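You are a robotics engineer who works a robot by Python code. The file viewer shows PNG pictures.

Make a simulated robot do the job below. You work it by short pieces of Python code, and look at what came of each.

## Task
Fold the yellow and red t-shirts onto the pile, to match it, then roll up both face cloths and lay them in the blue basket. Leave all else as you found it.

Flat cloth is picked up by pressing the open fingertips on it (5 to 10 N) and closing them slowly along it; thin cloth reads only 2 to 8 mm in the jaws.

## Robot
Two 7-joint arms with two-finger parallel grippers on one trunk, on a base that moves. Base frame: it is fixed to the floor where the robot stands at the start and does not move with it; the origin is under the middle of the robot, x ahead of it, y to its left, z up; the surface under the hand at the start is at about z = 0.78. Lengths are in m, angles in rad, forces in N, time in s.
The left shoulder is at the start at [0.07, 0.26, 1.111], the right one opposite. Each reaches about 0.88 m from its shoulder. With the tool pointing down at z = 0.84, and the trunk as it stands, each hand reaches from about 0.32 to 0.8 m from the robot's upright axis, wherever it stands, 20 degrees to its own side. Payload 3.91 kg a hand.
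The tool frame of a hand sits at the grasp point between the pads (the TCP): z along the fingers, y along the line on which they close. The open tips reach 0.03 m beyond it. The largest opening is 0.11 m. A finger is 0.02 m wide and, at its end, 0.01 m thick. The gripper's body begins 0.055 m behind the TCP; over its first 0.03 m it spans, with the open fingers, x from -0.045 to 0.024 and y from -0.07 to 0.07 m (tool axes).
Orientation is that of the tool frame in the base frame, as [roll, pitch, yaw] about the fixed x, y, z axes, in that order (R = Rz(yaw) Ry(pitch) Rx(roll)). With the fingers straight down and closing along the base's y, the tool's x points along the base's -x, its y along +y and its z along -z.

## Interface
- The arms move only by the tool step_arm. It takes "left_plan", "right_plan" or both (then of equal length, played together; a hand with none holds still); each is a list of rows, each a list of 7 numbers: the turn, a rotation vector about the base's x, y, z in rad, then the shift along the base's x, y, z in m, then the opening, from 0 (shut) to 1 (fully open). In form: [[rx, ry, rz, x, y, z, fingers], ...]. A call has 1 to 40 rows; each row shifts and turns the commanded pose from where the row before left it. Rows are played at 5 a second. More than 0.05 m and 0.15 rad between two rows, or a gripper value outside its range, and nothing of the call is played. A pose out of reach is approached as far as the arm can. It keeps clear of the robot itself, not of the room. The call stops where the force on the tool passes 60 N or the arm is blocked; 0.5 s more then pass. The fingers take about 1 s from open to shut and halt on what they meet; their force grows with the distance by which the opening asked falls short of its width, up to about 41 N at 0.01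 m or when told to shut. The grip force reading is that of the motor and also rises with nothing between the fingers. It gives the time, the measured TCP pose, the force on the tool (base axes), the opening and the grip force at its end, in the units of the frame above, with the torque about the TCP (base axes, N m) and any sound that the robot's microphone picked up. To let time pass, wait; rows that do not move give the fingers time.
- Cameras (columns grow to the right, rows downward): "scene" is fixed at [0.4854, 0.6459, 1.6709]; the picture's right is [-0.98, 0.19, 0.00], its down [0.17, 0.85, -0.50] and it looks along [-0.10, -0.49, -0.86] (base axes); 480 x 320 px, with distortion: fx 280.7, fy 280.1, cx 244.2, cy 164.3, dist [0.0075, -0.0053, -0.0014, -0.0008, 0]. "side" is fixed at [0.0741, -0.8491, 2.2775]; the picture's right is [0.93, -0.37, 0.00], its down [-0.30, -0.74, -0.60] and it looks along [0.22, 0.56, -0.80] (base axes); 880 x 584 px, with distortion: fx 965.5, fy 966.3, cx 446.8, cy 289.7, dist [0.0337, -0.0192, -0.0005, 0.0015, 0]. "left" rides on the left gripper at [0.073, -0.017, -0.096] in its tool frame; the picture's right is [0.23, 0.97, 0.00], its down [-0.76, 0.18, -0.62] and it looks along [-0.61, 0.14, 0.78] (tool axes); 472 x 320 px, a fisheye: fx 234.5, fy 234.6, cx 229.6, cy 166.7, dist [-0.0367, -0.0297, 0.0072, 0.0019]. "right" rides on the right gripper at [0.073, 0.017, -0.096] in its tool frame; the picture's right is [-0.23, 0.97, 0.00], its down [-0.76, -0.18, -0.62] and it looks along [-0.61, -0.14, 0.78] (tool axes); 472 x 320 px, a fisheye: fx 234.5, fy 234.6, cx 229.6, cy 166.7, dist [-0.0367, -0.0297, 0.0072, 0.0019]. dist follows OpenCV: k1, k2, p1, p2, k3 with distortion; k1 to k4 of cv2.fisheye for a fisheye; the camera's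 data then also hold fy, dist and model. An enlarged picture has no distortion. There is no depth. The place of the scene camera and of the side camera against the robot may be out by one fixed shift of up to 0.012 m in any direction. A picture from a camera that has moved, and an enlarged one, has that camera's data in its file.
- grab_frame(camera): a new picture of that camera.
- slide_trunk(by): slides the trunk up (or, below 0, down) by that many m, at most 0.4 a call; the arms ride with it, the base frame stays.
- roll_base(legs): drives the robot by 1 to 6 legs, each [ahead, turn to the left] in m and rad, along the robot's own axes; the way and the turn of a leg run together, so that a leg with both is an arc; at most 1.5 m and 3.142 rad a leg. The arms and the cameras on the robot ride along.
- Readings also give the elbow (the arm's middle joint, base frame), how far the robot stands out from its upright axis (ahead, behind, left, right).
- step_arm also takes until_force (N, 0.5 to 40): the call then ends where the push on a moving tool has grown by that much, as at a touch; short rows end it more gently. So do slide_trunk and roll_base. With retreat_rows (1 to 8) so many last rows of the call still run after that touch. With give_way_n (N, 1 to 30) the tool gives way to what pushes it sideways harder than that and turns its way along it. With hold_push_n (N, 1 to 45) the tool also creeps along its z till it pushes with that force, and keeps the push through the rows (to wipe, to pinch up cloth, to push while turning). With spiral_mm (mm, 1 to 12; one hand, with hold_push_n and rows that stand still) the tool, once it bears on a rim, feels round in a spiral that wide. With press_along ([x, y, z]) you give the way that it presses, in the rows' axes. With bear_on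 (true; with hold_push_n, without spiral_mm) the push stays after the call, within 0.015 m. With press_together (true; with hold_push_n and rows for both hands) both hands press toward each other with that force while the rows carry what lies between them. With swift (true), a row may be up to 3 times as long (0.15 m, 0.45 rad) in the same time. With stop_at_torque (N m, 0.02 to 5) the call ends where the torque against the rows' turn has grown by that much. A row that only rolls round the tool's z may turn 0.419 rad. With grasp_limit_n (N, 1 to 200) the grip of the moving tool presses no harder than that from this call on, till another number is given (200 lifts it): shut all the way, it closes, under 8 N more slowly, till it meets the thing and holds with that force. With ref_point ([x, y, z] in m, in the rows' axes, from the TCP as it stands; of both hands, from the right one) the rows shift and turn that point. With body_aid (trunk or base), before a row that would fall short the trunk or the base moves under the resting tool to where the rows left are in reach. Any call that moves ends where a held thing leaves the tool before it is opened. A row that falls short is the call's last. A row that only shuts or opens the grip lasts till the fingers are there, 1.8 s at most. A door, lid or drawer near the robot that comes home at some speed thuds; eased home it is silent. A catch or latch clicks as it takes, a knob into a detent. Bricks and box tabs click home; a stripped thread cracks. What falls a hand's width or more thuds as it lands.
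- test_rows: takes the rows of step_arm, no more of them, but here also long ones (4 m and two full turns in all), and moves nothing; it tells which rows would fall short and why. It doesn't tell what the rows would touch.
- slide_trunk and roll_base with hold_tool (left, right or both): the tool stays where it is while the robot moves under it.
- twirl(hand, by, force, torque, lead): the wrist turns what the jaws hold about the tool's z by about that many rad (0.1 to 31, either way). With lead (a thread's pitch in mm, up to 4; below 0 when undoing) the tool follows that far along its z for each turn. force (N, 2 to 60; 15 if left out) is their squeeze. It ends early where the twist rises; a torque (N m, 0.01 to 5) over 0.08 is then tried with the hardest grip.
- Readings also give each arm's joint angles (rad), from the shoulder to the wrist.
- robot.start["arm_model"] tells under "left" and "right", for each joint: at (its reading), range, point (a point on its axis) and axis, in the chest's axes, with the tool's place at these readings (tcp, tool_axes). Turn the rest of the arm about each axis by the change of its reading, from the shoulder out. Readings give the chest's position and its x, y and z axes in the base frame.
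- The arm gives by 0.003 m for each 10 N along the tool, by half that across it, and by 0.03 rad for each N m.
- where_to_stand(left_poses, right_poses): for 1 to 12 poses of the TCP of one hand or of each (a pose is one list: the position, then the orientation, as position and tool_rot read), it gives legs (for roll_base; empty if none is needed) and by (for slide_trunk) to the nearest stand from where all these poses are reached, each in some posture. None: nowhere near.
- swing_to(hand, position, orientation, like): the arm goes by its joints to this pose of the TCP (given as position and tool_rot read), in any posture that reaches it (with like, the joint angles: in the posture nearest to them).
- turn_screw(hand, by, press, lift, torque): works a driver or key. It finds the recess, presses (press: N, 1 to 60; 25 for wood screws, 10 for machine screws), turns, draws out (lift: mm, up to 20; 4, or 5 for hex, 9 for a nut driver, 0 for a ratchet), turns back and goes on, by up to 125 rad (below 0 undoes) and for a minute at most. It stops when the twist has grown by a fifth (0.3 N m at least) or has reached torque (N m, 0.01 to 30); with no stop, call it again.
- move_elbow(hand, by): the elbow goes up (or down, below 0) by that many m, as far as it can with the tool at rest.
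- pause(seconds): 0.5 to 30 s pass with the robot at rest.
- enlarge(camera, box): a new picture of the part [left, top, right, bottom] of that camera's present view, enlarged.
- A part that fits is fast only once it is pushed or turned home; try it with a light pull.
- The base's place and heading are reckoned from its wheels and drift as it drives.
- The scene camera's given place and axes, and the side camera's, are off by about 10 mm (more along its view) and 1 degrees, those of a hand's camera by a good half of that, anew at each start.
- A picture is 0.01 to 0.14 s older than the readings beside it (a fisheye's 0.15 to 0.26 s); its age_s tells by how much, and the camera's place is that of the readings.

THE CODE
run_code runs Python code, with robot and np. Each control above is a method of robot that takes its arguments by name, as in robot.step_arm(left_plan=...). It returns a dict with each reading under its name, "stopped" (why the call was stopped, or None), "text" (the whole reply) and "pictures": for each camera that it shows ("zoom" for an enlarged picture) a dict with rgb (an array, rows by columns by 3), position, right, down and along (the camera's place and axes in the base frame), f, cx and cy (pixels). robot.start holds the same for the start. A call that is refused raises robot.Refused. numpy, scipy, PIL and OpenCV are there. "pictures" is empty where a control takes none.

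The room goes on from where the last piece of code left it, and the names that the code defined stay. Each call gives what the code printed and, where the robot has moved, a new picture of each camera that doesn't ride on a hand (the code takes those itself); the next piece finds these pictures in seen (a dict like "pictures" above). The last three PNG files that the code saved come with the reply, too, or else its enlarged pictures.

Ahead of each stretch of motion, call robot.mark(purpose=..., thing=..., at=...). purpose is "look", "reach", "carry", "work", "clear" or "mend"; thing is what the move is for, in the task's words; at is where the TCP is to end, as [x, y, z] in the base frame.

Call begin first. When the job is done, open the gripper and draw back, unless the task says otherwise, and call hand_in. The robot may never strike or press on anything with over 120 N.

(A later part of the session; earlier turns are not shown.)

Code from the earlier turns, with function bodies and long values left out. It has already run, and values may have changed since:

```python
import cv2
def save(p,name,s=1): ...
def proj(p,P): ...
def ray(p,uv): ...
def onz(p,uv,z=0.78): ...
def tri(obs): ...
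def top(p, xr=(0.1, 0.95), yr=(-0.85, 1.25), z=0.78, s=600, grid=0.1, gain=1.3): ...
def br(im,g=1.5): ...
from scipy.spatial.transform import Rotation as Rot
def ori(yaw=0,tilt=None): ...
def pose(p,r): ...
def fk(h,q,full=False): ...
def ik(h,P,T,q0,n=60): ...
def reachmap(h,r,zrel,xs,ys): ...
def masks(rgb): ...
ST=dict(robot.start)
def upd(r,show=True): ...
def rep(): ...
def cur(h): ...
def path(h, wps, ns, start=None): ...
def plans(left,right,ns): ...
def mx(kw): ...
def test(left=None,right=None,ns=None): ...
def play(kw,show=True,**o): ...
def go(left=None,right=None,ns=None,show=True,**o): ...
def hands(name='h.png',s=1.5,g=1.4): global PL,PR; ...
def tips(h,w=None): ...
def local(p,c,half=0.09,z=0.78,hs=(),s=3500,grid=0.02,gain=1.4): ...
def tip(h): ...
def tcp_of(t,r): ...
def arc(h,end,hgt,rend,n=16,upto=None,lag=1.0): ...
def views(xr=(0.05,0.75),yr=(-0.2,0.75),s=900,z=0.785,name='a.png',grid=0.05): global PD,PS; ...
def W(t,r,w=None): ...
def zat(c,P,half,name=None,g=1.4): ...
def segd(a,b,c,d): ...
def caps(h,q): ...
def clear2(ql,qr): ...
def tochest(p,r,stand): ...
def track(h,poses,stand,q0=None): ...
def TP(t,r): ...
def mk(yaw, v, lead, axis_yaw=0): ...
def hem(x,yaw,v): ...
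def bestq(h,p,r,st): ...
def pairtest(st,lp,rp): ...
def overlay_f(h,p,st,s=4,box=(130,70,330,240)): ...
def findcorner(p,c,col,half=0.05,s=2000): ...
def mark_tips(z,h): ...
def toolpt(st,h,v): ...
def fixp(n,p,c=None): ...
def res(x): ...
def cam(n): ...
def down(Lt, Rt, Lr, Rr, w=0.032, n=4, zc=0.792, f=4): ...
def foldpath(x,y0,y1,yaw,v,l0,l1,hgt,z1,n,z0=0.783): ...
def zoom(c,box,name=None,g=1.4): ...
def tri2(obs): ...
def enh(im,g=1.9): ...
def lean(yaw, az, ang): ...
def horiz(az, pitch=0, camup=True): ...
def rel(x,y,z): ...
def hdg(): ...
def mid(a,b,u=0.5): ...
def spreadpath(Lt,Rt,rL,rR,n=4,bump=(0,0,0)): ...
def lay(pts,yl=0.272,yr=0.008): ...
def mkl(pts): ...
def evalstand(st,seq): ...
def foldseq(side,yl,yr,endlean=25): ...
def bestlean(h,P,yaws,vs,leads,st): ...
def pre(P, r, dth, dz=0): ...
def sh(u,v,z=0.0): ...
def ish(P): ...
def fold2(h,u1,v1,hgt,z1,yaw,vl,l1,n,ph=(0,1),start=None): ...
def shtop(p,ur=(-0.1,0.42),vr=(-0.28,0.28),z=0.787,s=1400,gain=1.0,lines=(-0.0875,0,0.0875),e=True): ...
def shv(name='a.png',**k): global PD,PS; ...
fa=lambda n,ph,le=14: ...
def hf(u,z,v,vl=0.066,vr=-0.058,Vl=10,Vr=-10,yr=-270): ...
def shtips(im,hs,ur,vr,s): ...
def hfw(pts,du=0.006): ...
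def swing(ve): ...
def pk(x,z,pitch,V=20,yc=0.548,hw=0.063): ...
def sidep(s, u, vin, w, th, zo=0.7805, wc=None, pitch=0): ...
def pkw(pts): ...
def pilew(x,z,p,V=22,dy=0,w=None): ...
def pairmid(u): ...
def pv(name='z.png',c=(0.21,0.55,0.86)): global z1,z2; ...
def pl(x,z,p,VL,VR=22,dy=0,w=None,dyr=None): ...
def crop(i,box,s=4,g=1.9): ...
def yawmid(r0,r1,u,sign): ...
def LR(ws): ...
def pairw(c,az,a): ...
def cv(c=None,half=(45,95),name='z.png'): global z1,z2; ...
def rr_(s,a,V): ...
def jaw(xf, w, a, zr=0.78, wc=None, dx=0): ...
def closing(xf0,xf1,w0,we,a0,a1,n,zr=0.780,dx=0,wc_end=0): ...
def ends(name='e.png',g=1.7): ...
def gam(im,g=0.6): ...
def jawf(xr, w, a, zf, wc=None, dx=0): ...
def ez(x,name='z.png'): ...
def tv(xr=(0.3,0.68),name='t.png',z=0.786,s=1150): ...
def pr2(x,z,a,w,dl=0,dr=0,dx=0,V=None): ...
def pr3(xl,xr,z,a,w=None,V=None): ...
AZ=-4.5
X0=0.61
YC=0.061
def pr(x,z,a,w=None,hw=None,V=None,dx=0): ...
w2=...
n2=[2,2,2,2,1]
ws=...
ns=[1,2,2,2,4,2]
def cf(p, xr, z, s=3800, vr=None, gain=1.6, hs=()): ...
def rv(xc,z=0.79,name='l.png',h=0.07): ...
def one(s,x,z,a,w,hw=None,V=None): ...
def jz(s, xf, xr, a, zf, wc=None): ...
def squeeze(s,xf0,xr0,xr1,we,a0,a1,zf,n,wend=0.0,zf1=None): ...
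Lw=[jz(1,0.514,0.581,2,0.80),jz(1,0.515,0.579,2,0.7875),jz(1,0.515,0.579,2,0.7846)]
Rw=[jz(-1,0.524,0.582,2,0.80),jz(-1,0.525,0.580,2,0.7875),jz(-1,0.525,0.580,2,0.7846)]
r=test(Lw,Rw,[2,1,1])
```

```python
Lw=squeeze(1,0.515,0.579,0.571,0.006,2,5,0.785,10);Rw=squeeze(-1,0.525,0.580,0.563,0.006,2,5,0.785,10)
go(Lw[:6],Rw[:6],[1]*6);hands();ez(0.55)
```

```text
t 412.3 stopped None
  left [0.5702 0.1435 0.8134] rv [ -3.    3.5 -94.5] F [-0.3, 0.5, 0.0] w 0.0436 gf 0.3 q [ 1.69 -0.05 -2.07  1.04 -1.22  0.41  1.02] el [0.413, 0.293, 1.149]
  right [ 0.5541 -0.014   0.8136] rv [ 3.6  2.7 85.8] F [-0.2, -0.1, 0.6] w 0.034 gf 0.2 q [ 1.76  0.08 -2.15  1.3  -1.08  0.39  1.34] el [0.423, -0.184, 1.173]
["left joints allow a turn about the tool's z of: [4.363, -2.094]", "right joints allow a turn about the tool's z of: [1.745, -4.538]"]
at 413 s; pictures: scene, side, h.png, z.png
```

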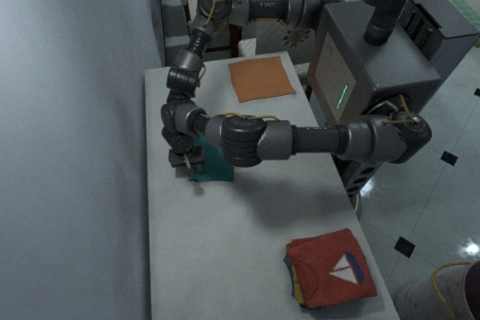

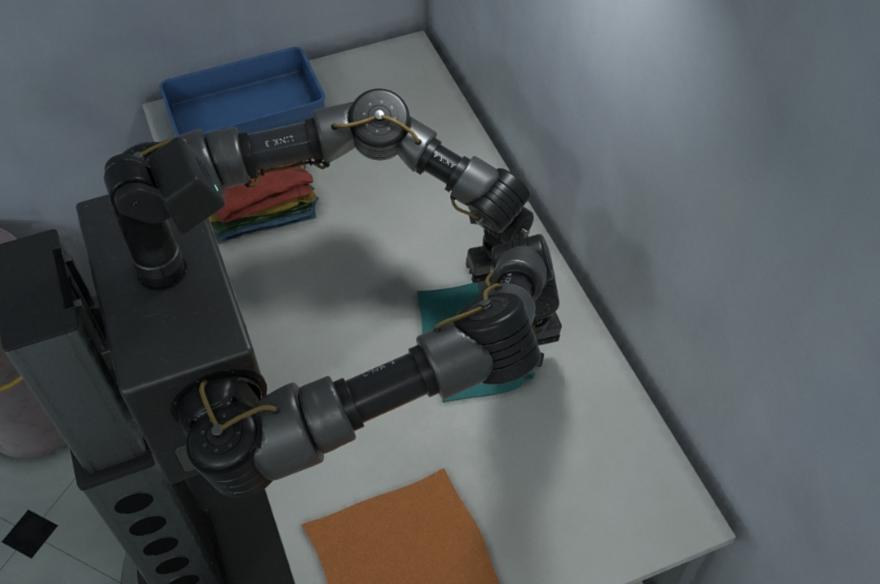

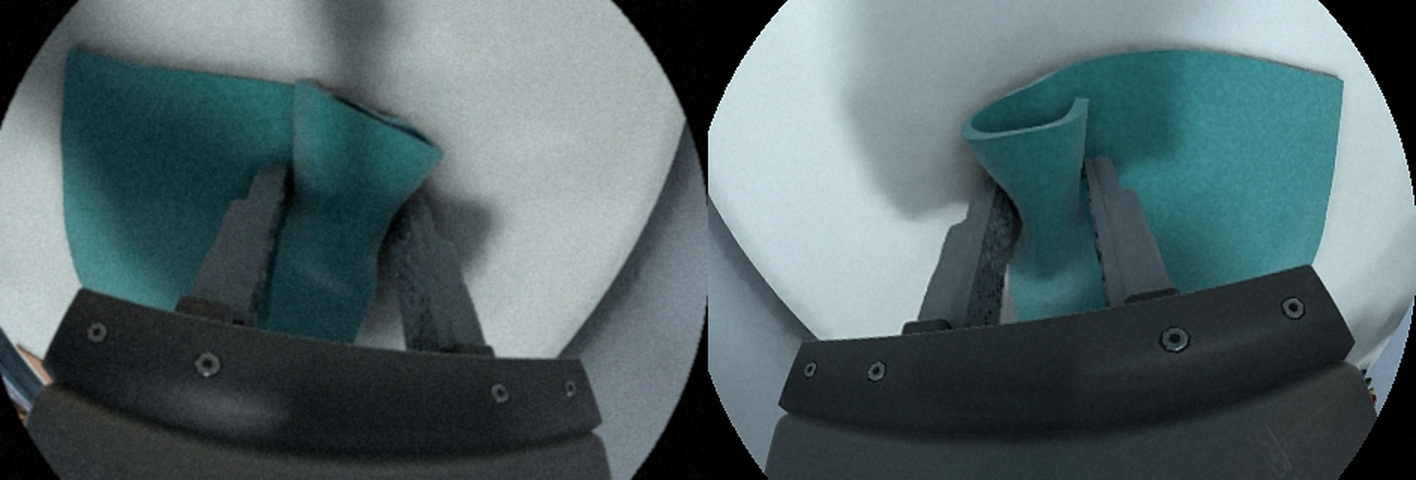

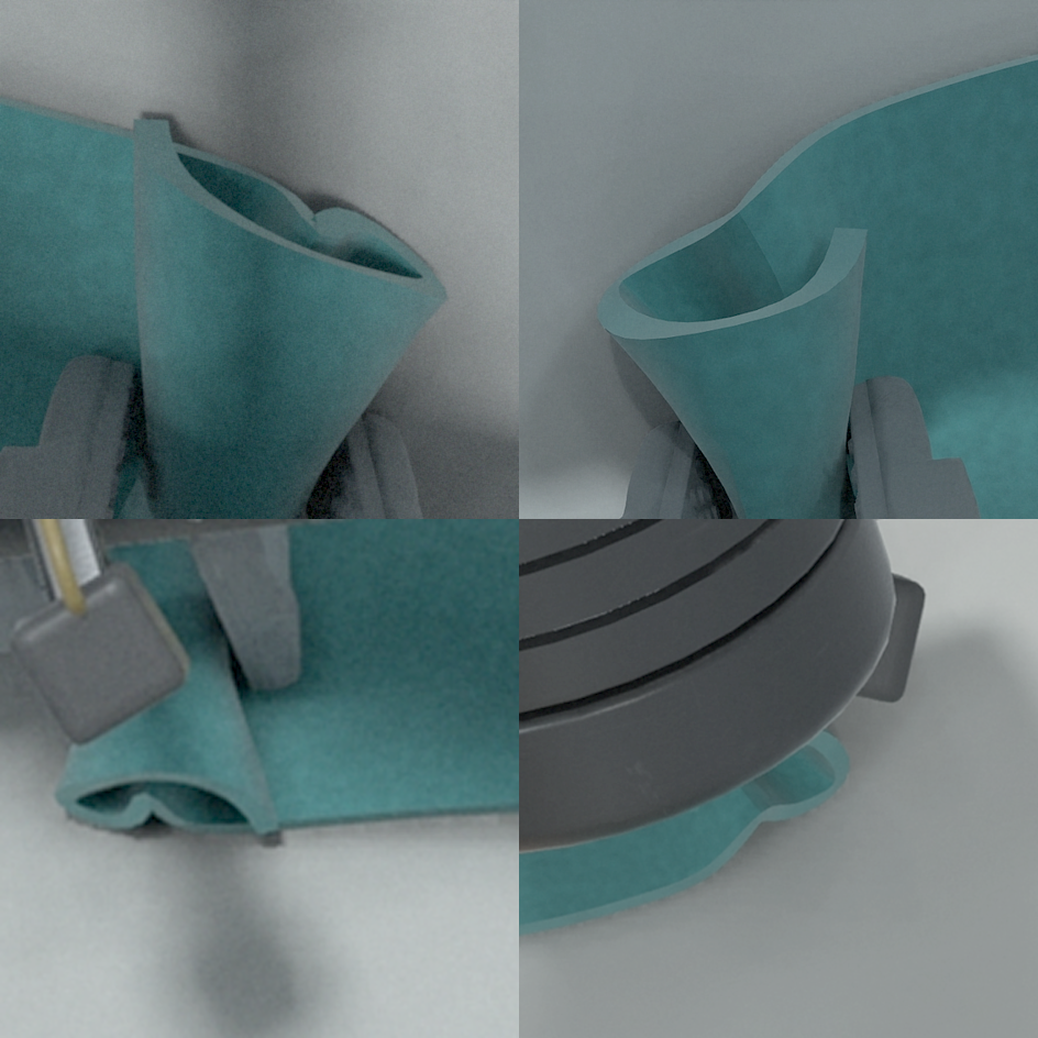

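```python
Lw=[jz(1,0.548,0.573,3.5,0.7872)];Rw=[jz(-1,0.546,0.569,3.5,0.7872)]
go(Lw,Rw,[3],grasp_limit_n=200);hands();ez(0.55)
print([np.round(t[:,2].min(),4) for h in('left','right') for t in tips(h)])
```

```text
t 415.0 stopped None
  left [0.5686 0.1432 0.8165] rv [ -2.5   2.7 -94.5] F [-0.4, 0.7, 0.1] w 0.0248 gf 0.1 q [ 1.7  -0.04 -2.09  1.1  -1.19  0.4   1.06] el [0.413, 0.298, 1.156]
  right [ 0.553  -0.0138  0.8162] rv [ 2.8  2.8 85.5] F [0.4, -0.3, 0.3] w 0.0232 gf 0.4 q [ 1.77  0.07 -2.17  1.32 -1.06  0.4   1.38] el [0.422, -0.181, 1.18]
["left joints allow a turn about the tool's z of: [4.363, -2.094]", "right joints allow a turn about the tool's z of: [1.745, -4.538]"]
[np.float64(0.7853), np.float64(0.7873), np.float64(0.787), np.float64(0.7849)]
at 415 s; pictures: scene, side, h.png, z.png
```

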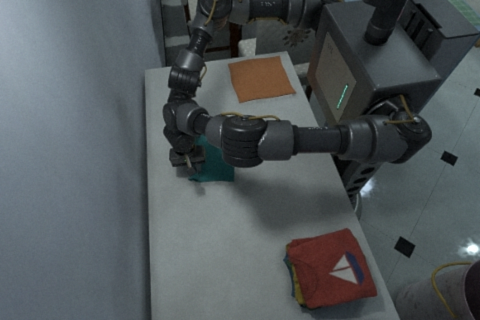

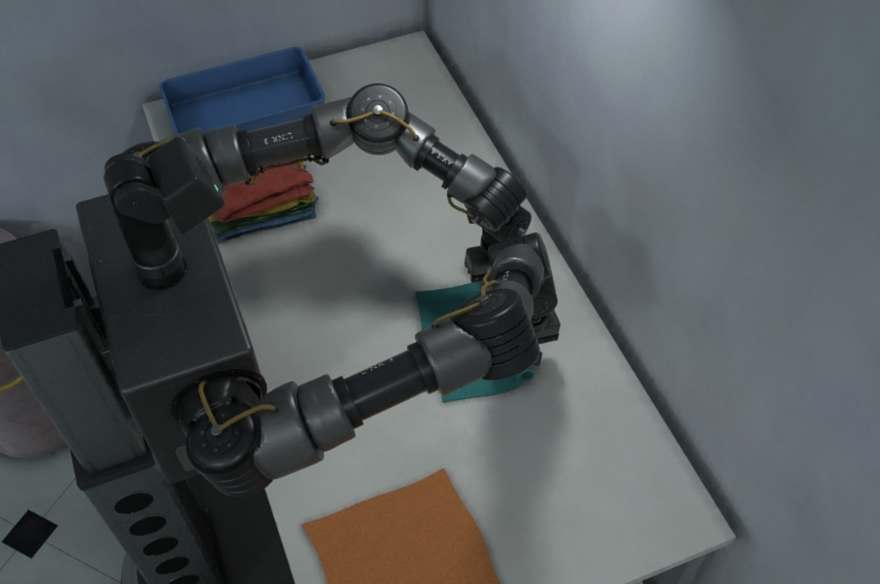

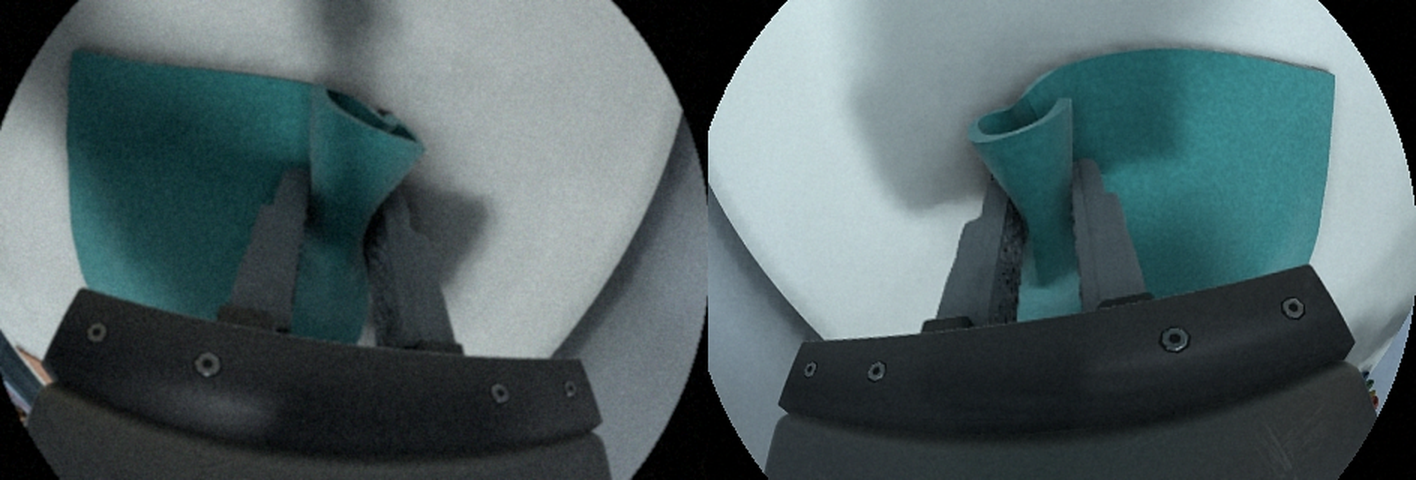

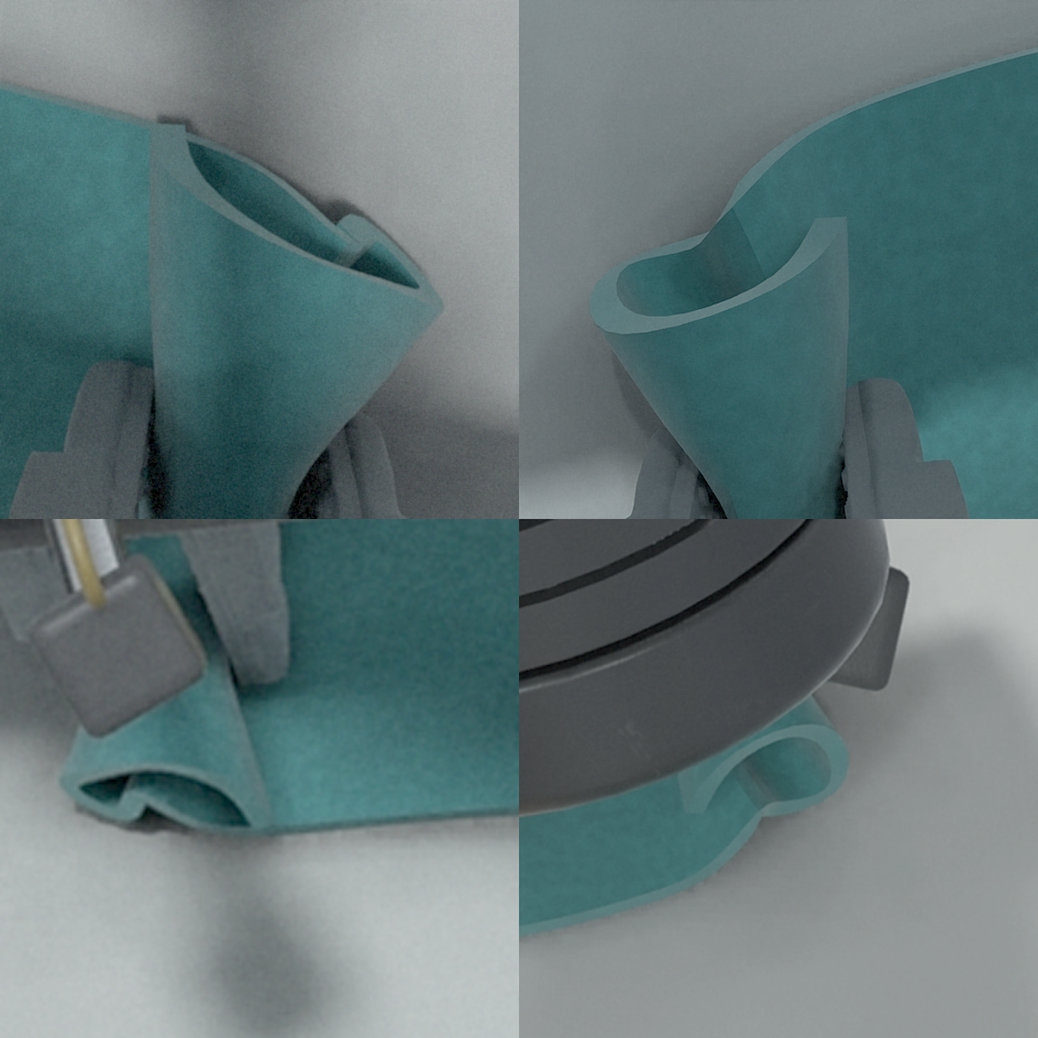

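```python
def two(xl,xr,z,a,w=None,hw=None): return one(1,xl,z,a,w,hw),one(-1,xr,z,a,w,hw)
ws=[two(0.5615,0.5585,0.793,2,0.021),two(0.5625,0.5595,0.798,1,0.015),two(0.5635,0.5605,0.7995,0,0.007),two(0.564,0.561,0.7995,0,0.0),two(0.564,0.561,0.7995,0,0.0),two(0.568,0.565,0.812,-3,0.0)]
ns=[1,1,1,1,2,2]
go(*LR(ws),ns);hands();ez(0.55)
```

```text
t 422.2 stopped None
  left [0.5729 0.1439 0.8422] rv [  2.1  -2.7 -94.5] F [-0.3, 0.4, 0.0] w 0.0077 gf 18.9 q [ 1.76  0.03 -2.02  1.25 -1.17  0.27  1.14] el [0.412, 0.323, 1.177]
  right [ 0.5575 -0.0142  0.8423] rv [-2.2 -2.7 85.4] F [0.4, 0.3, -0.6] w 0.0068 gf 35.9 q [ 1.83  0.11 -2.13  1.44 -1.06  0.27  1.45] el [0.417, -0.196, 1.202]
["left joints allow a turn about the tool's z of: [4.363, -1.92]", "right joints allow a turn about the tool's z of: [1.745, -4.712]"]
at 422 s; pictures: scene, side, h.png, z.png
```

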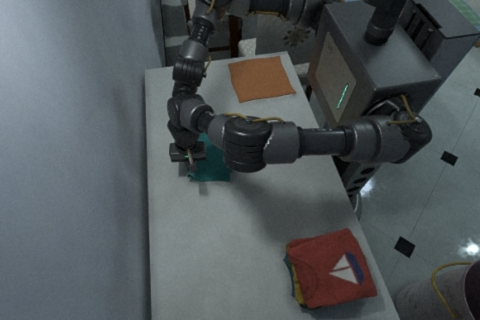

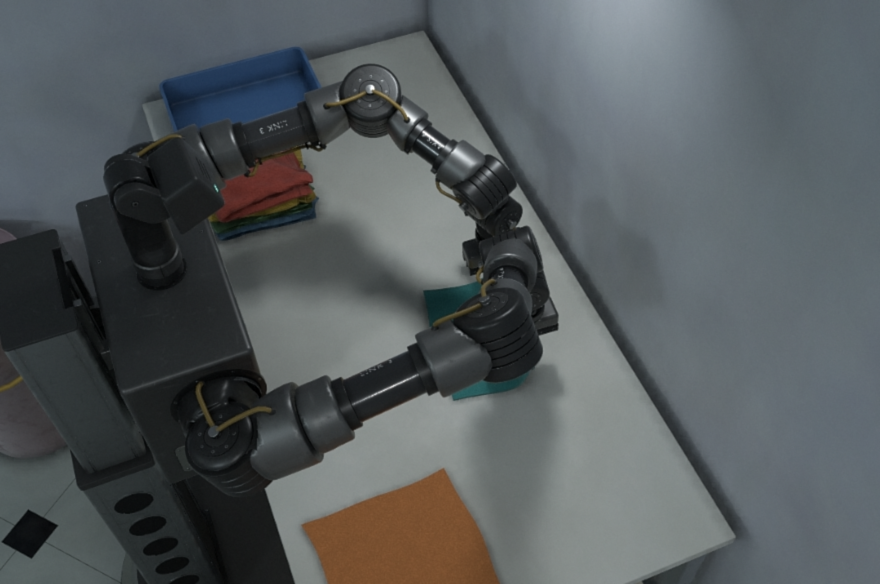

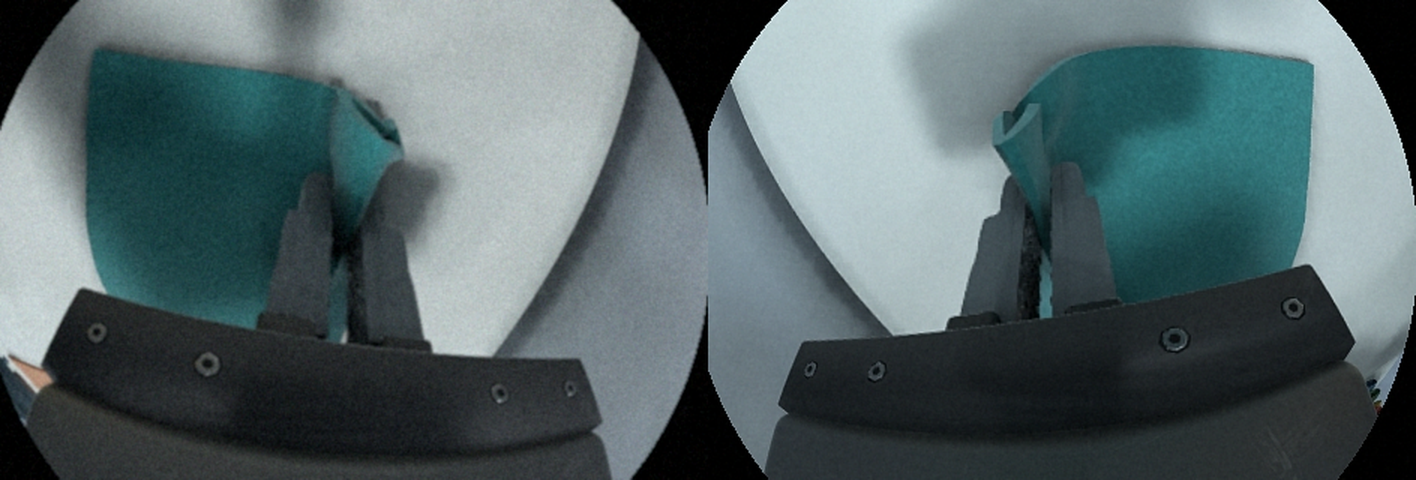

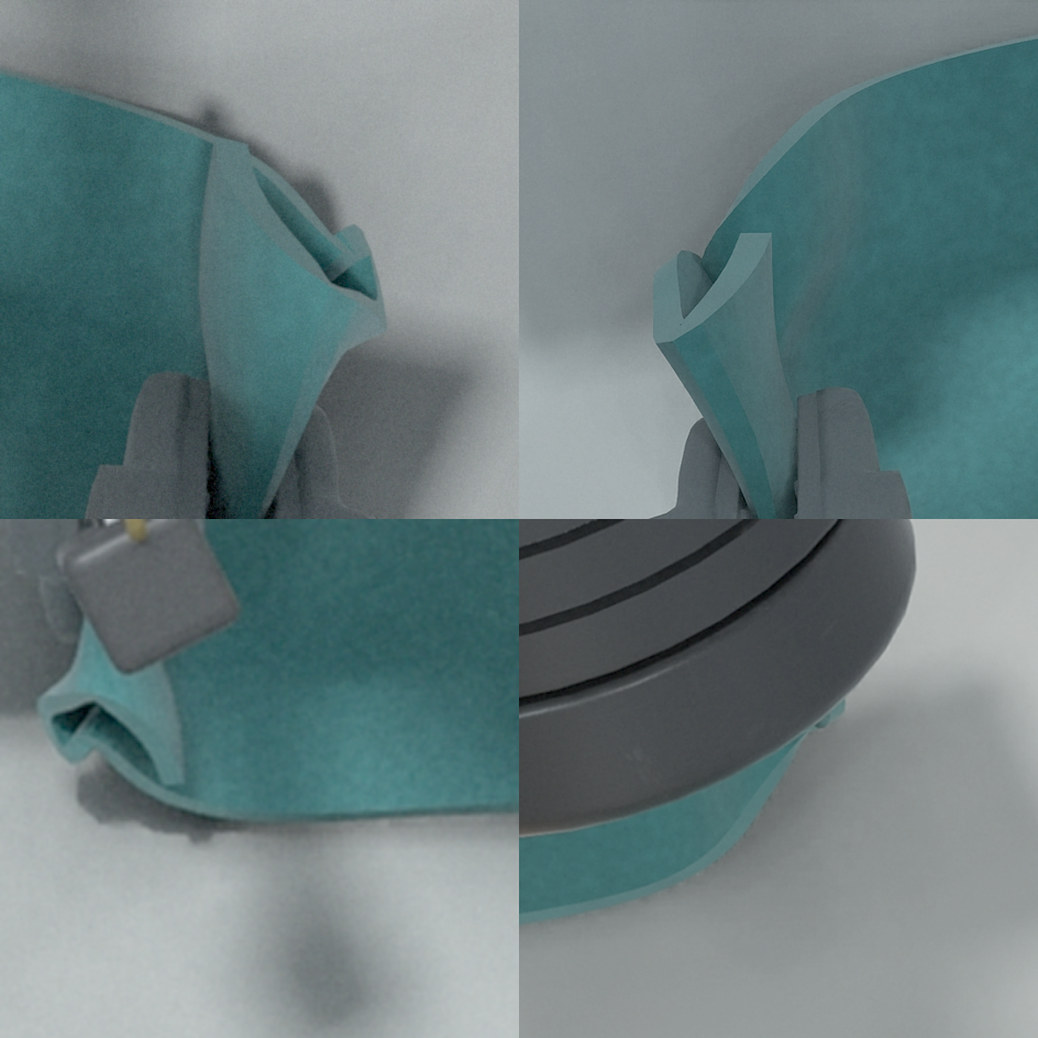

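```python
ws=[two(0.570,0.567,0.835,0,0.0),two(0.574,0.571,0.838,0,0.015),two(0.578,0.575,0.840,0,0.015)]
robot.mark(purpose='mend',thing='teal face cloth',at=list(ws[-1][0][0]))
go(*LR(ws),[2,2,2]);hands();ez(0.56)
```

```text
t 423.7 stopped None
  left [0.5844 0.1425 0.8704] rv [ -0.3  -0.1 -94.5] F [-0.2, 0.7, 0.1] w 0.0148 gf 0.7 q [ 1.79 -0.02 -2.05  1.1  -1.23  0.42  1.05] el [0.409, 0.302, 1.19]
  right [ 0.5686 -0.0149  0.8696] rv [ 0.2 -0.  85.4] F [0.6, 0.2, -0.2] w 0.0149 gf 0.3 q [ 1.86  0.08 -2.13  1.34 -1.11  0.41  1.37] el [0.415, -0.187, 1.214]
["left joints allow a turn about the tool's z of: [4.363, -2.094]", "right joints allow a turn about the tool's z of: [1.745, -4.538]"]
at 424 s; pictures: scene, side, h.png, z.png
```

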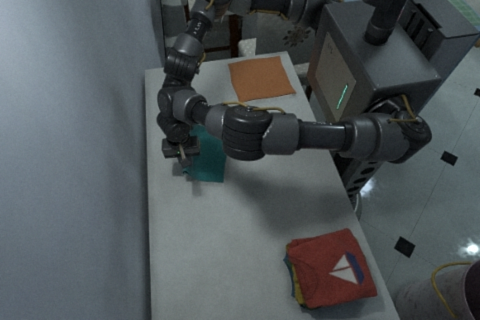

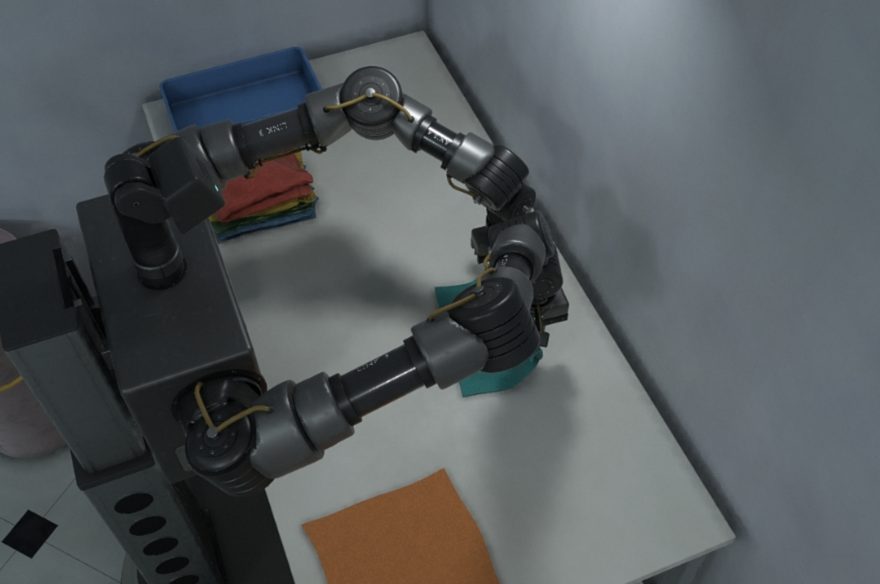

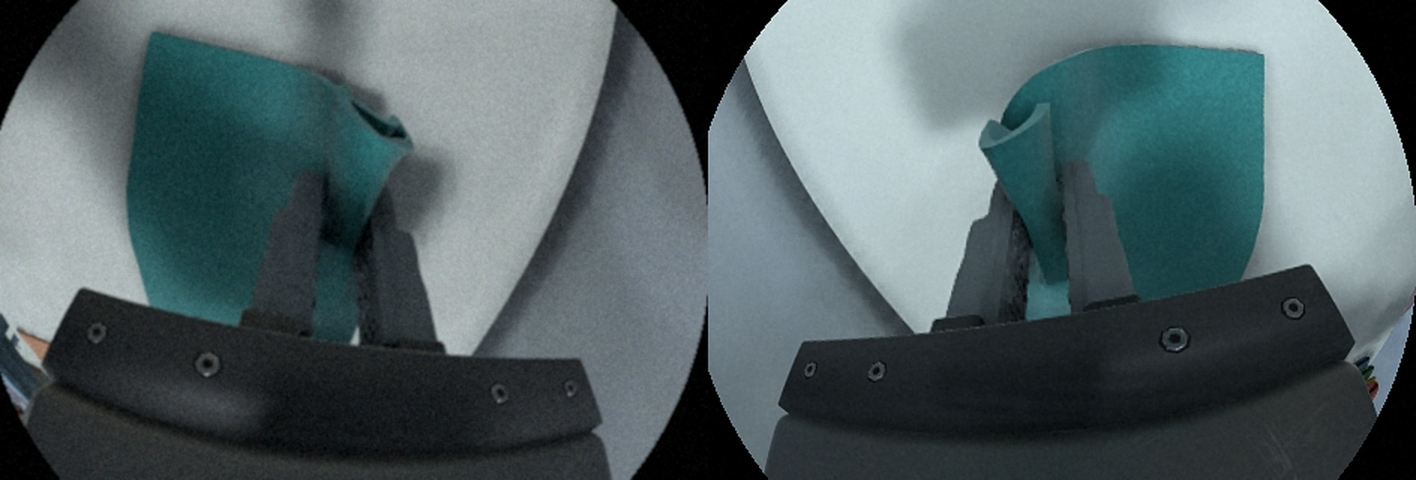

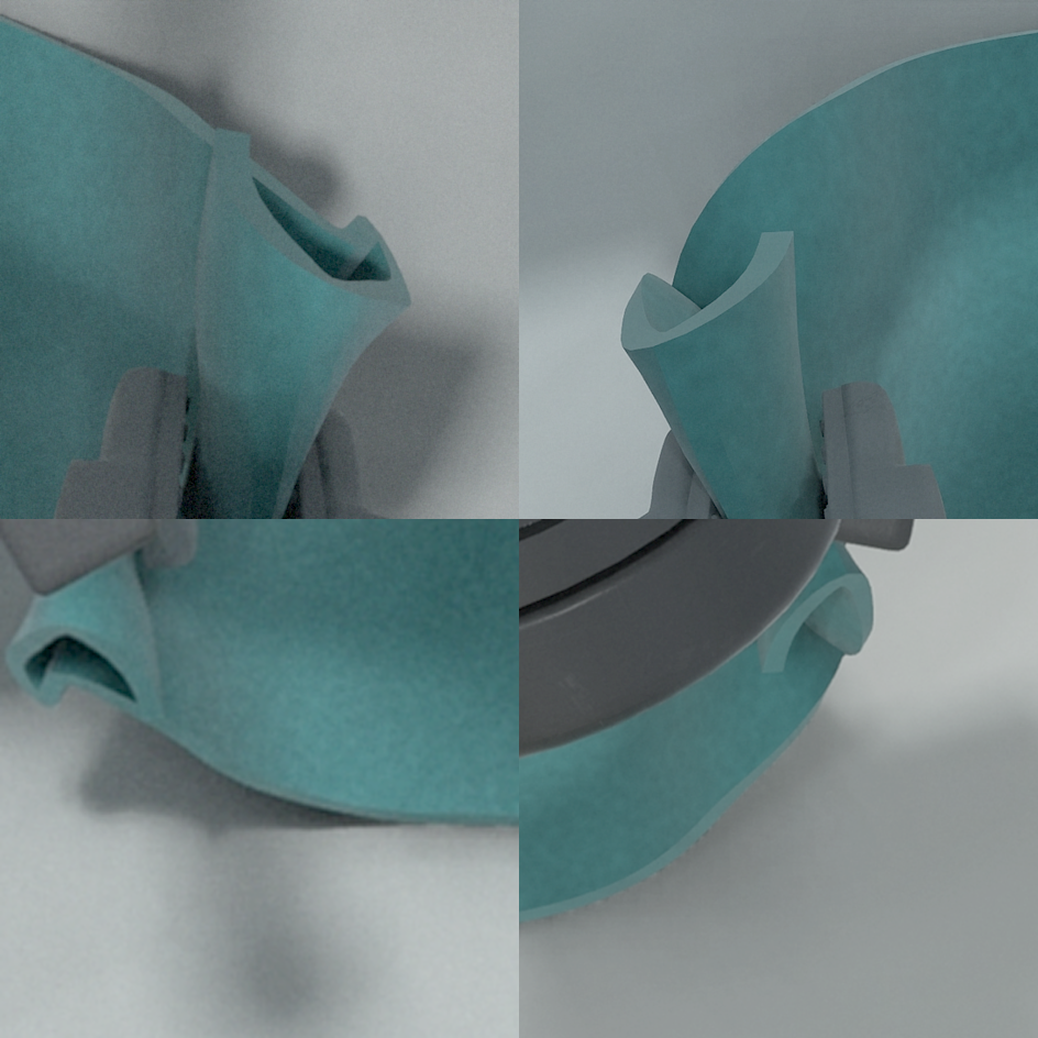

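```python
ws=[two(0.570,0.567,0.858,0,0.015),two(0.570,0.567,0.862,0,0.019),two(0.570,0.567,0.862,0,0.019)]
go(*LR(ws),[2,1,2]);hands();ez(0.56)
```

```text
t 424.8 stopped None
  left [0.5762 0.1425 0.8915] rv [  0.1   0.1 -94.3] F [-0.1, 0.7, -0.3] w 0.0187 gf 0.1 q [ 1.83 -0.   -2.01  1.16 -1.26  0.41  1.08] el [0.406, 0.309, 1.205]
  right [ 0.5612 -0.0147  0.8926] rv [-0.1  0.1 85.5] F [-0.2, -0.1, -0.4] w 0.0189 gf 0.6 q [ 1.91  0.1  -2.11  1.38 -1.14  0.42  1.39] el [0.41, -0.191, 1.23]
["left joints allow a turn about the tool's z of: [4.363, -1.92]", "right joints allow a turn about the tool's z of: [1.745, -4.538]"]
at 425 s; pictures: scene, side, h.png, z.png
```

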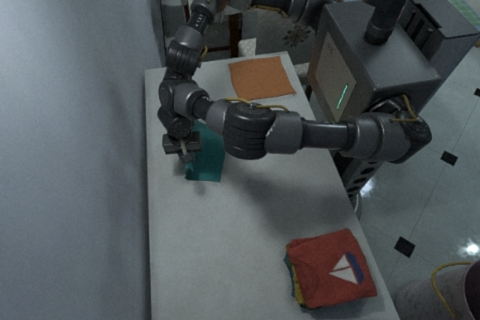

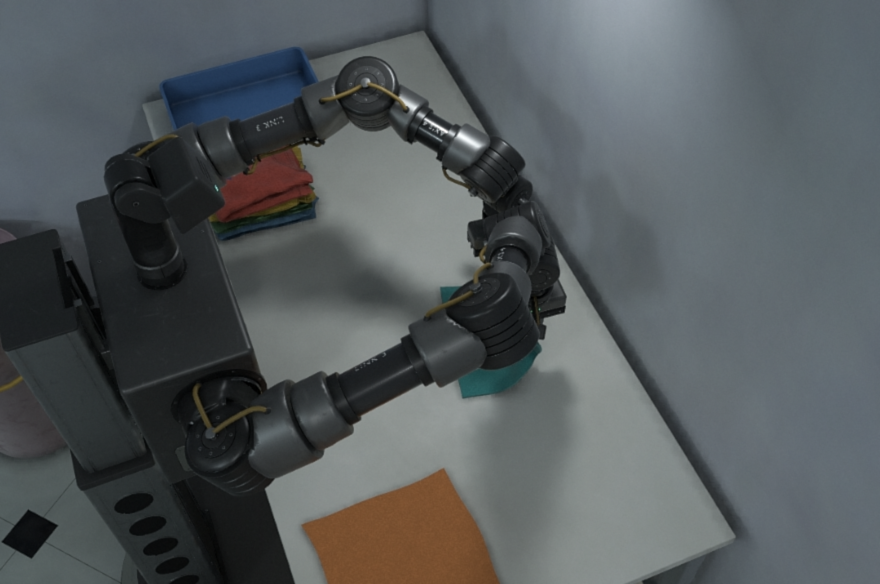

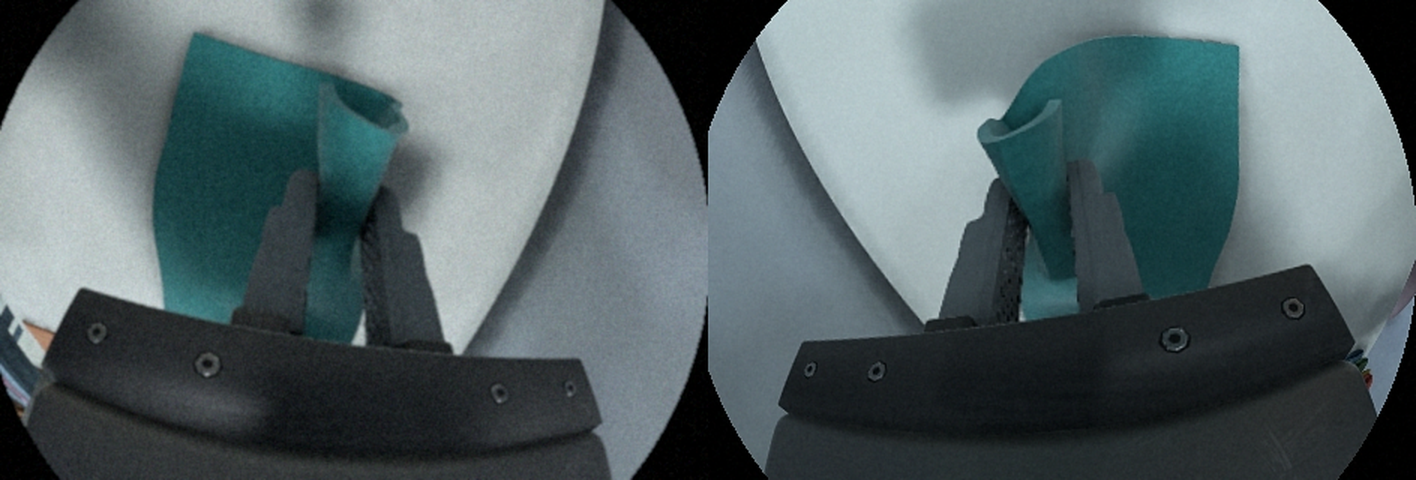

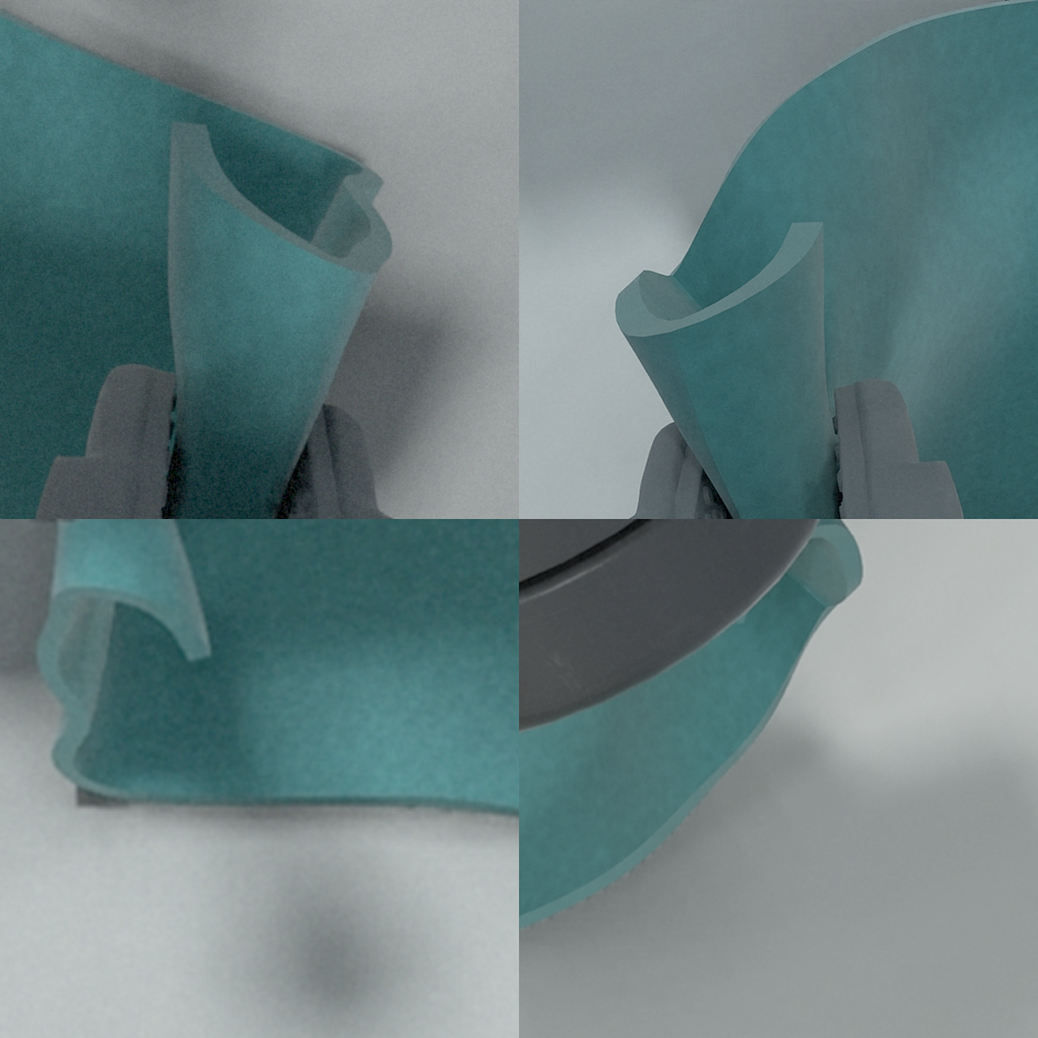

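```python
Lw=[one(1,0.570,0.866,0,0.0),one(1,0.570,0.872,0,0.0)];Rw=[one(-1,0.567,0.868,0,0.019),one(-1,0.567,0.874,0,0.0222)]
go(Lw,Rw,[2,2]);hands();ez(0.56)
```

```text
t 426.4 stopped None
  left [0.5767 0.1427 0.9018] rv [  0.1   0.1 -94.6] F [-0.2, 0.7, -0.3] w 0.0049 gf 40.8 q [ 1.85 -0.01 -2.01  1.16 -1.28  0.43  1.07] el [0.404, 0.308, 1.211]
  right [ 0.5615 -0.0142  0.9033] rv [-0.1  0.1 85.5] F [0.4, -0.1, 0.0] w 0.022 gf 0.2 q [ 1.92  0.1  -2.1   1.38 -1.15  0.43  1.38] el [0.408, -0.191, 1.237]
["left joints allow a turn about the tool's z of: [4.363, -1.92]", "right joints allow a turn about the tool's z of: [1.745, -4.538]"]
at 427 s; pictures: scene, side, h.png, z.png
```

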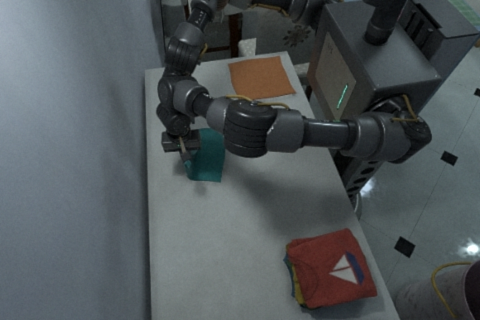

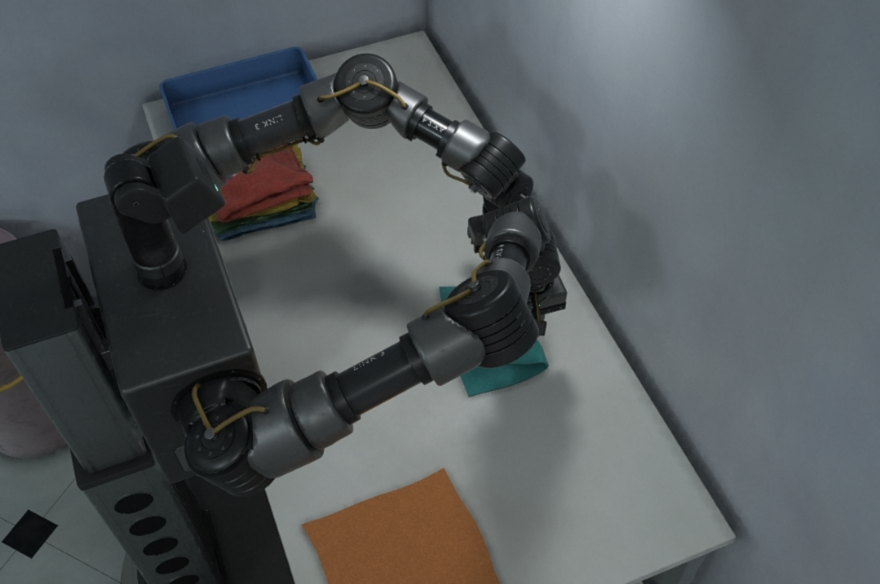

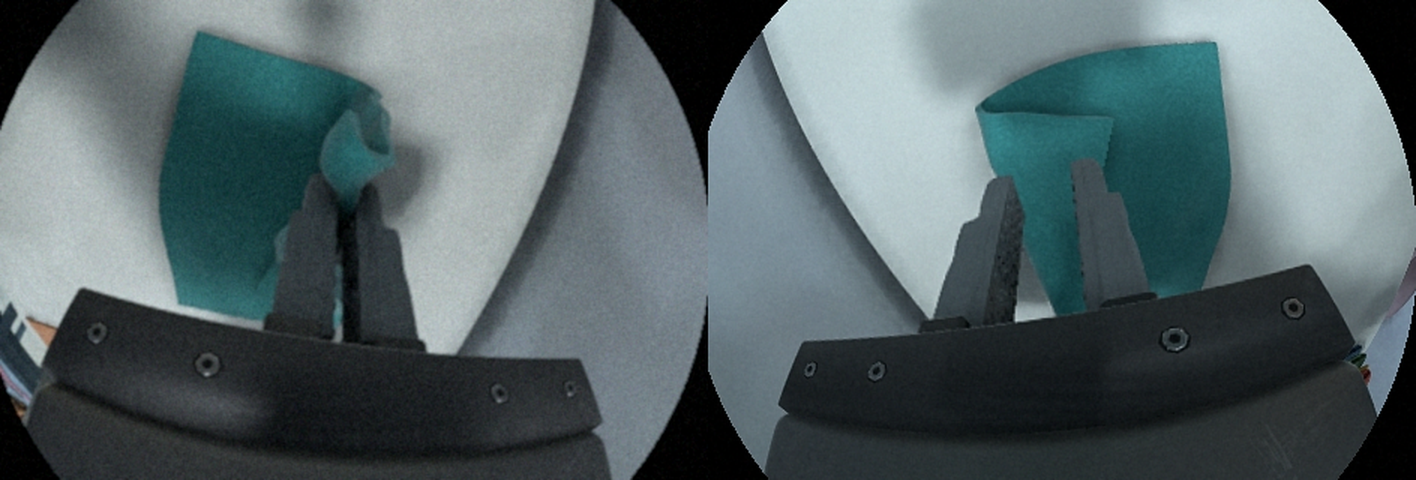

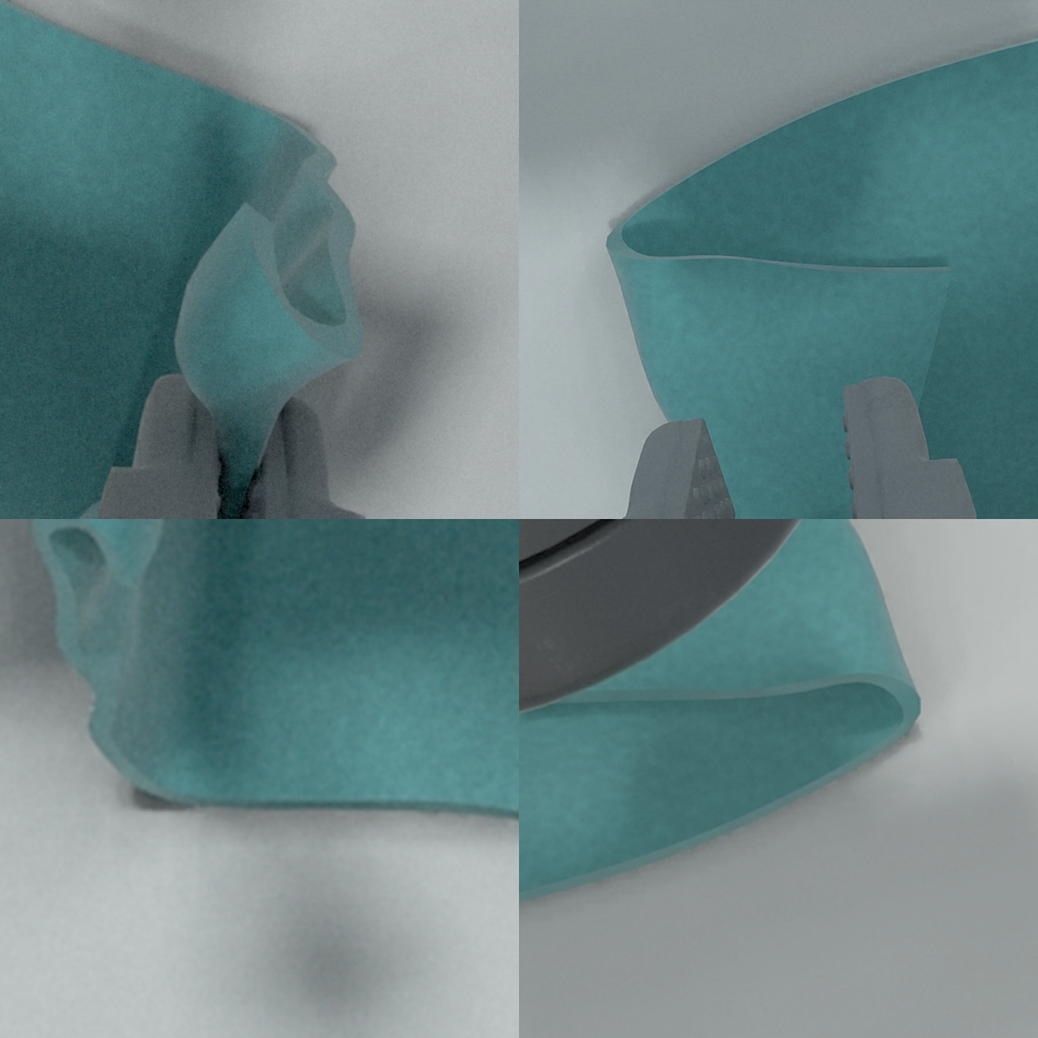

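```python
a=zat('scene',[0.53,0.06,0.80],40);b=zat('side',[0.53,0.03,0.80],80)
save(gam(np.hstack([cv2.resize(a['rgb'],(870,580),interpolation=cv2.INTER_CUBIC),b['rgb']])),'y.png',0.85)
save(np.hstack([cf(PR,(0.44,0.62),0.788,3400,(-0.15,0.03),hs=['right']),cf(a,(0.44,0.62),0.788,3400,(-0.15,0.1))]),'l.png')
```

```text
at 427 s; pictures: y.png, l.png
```

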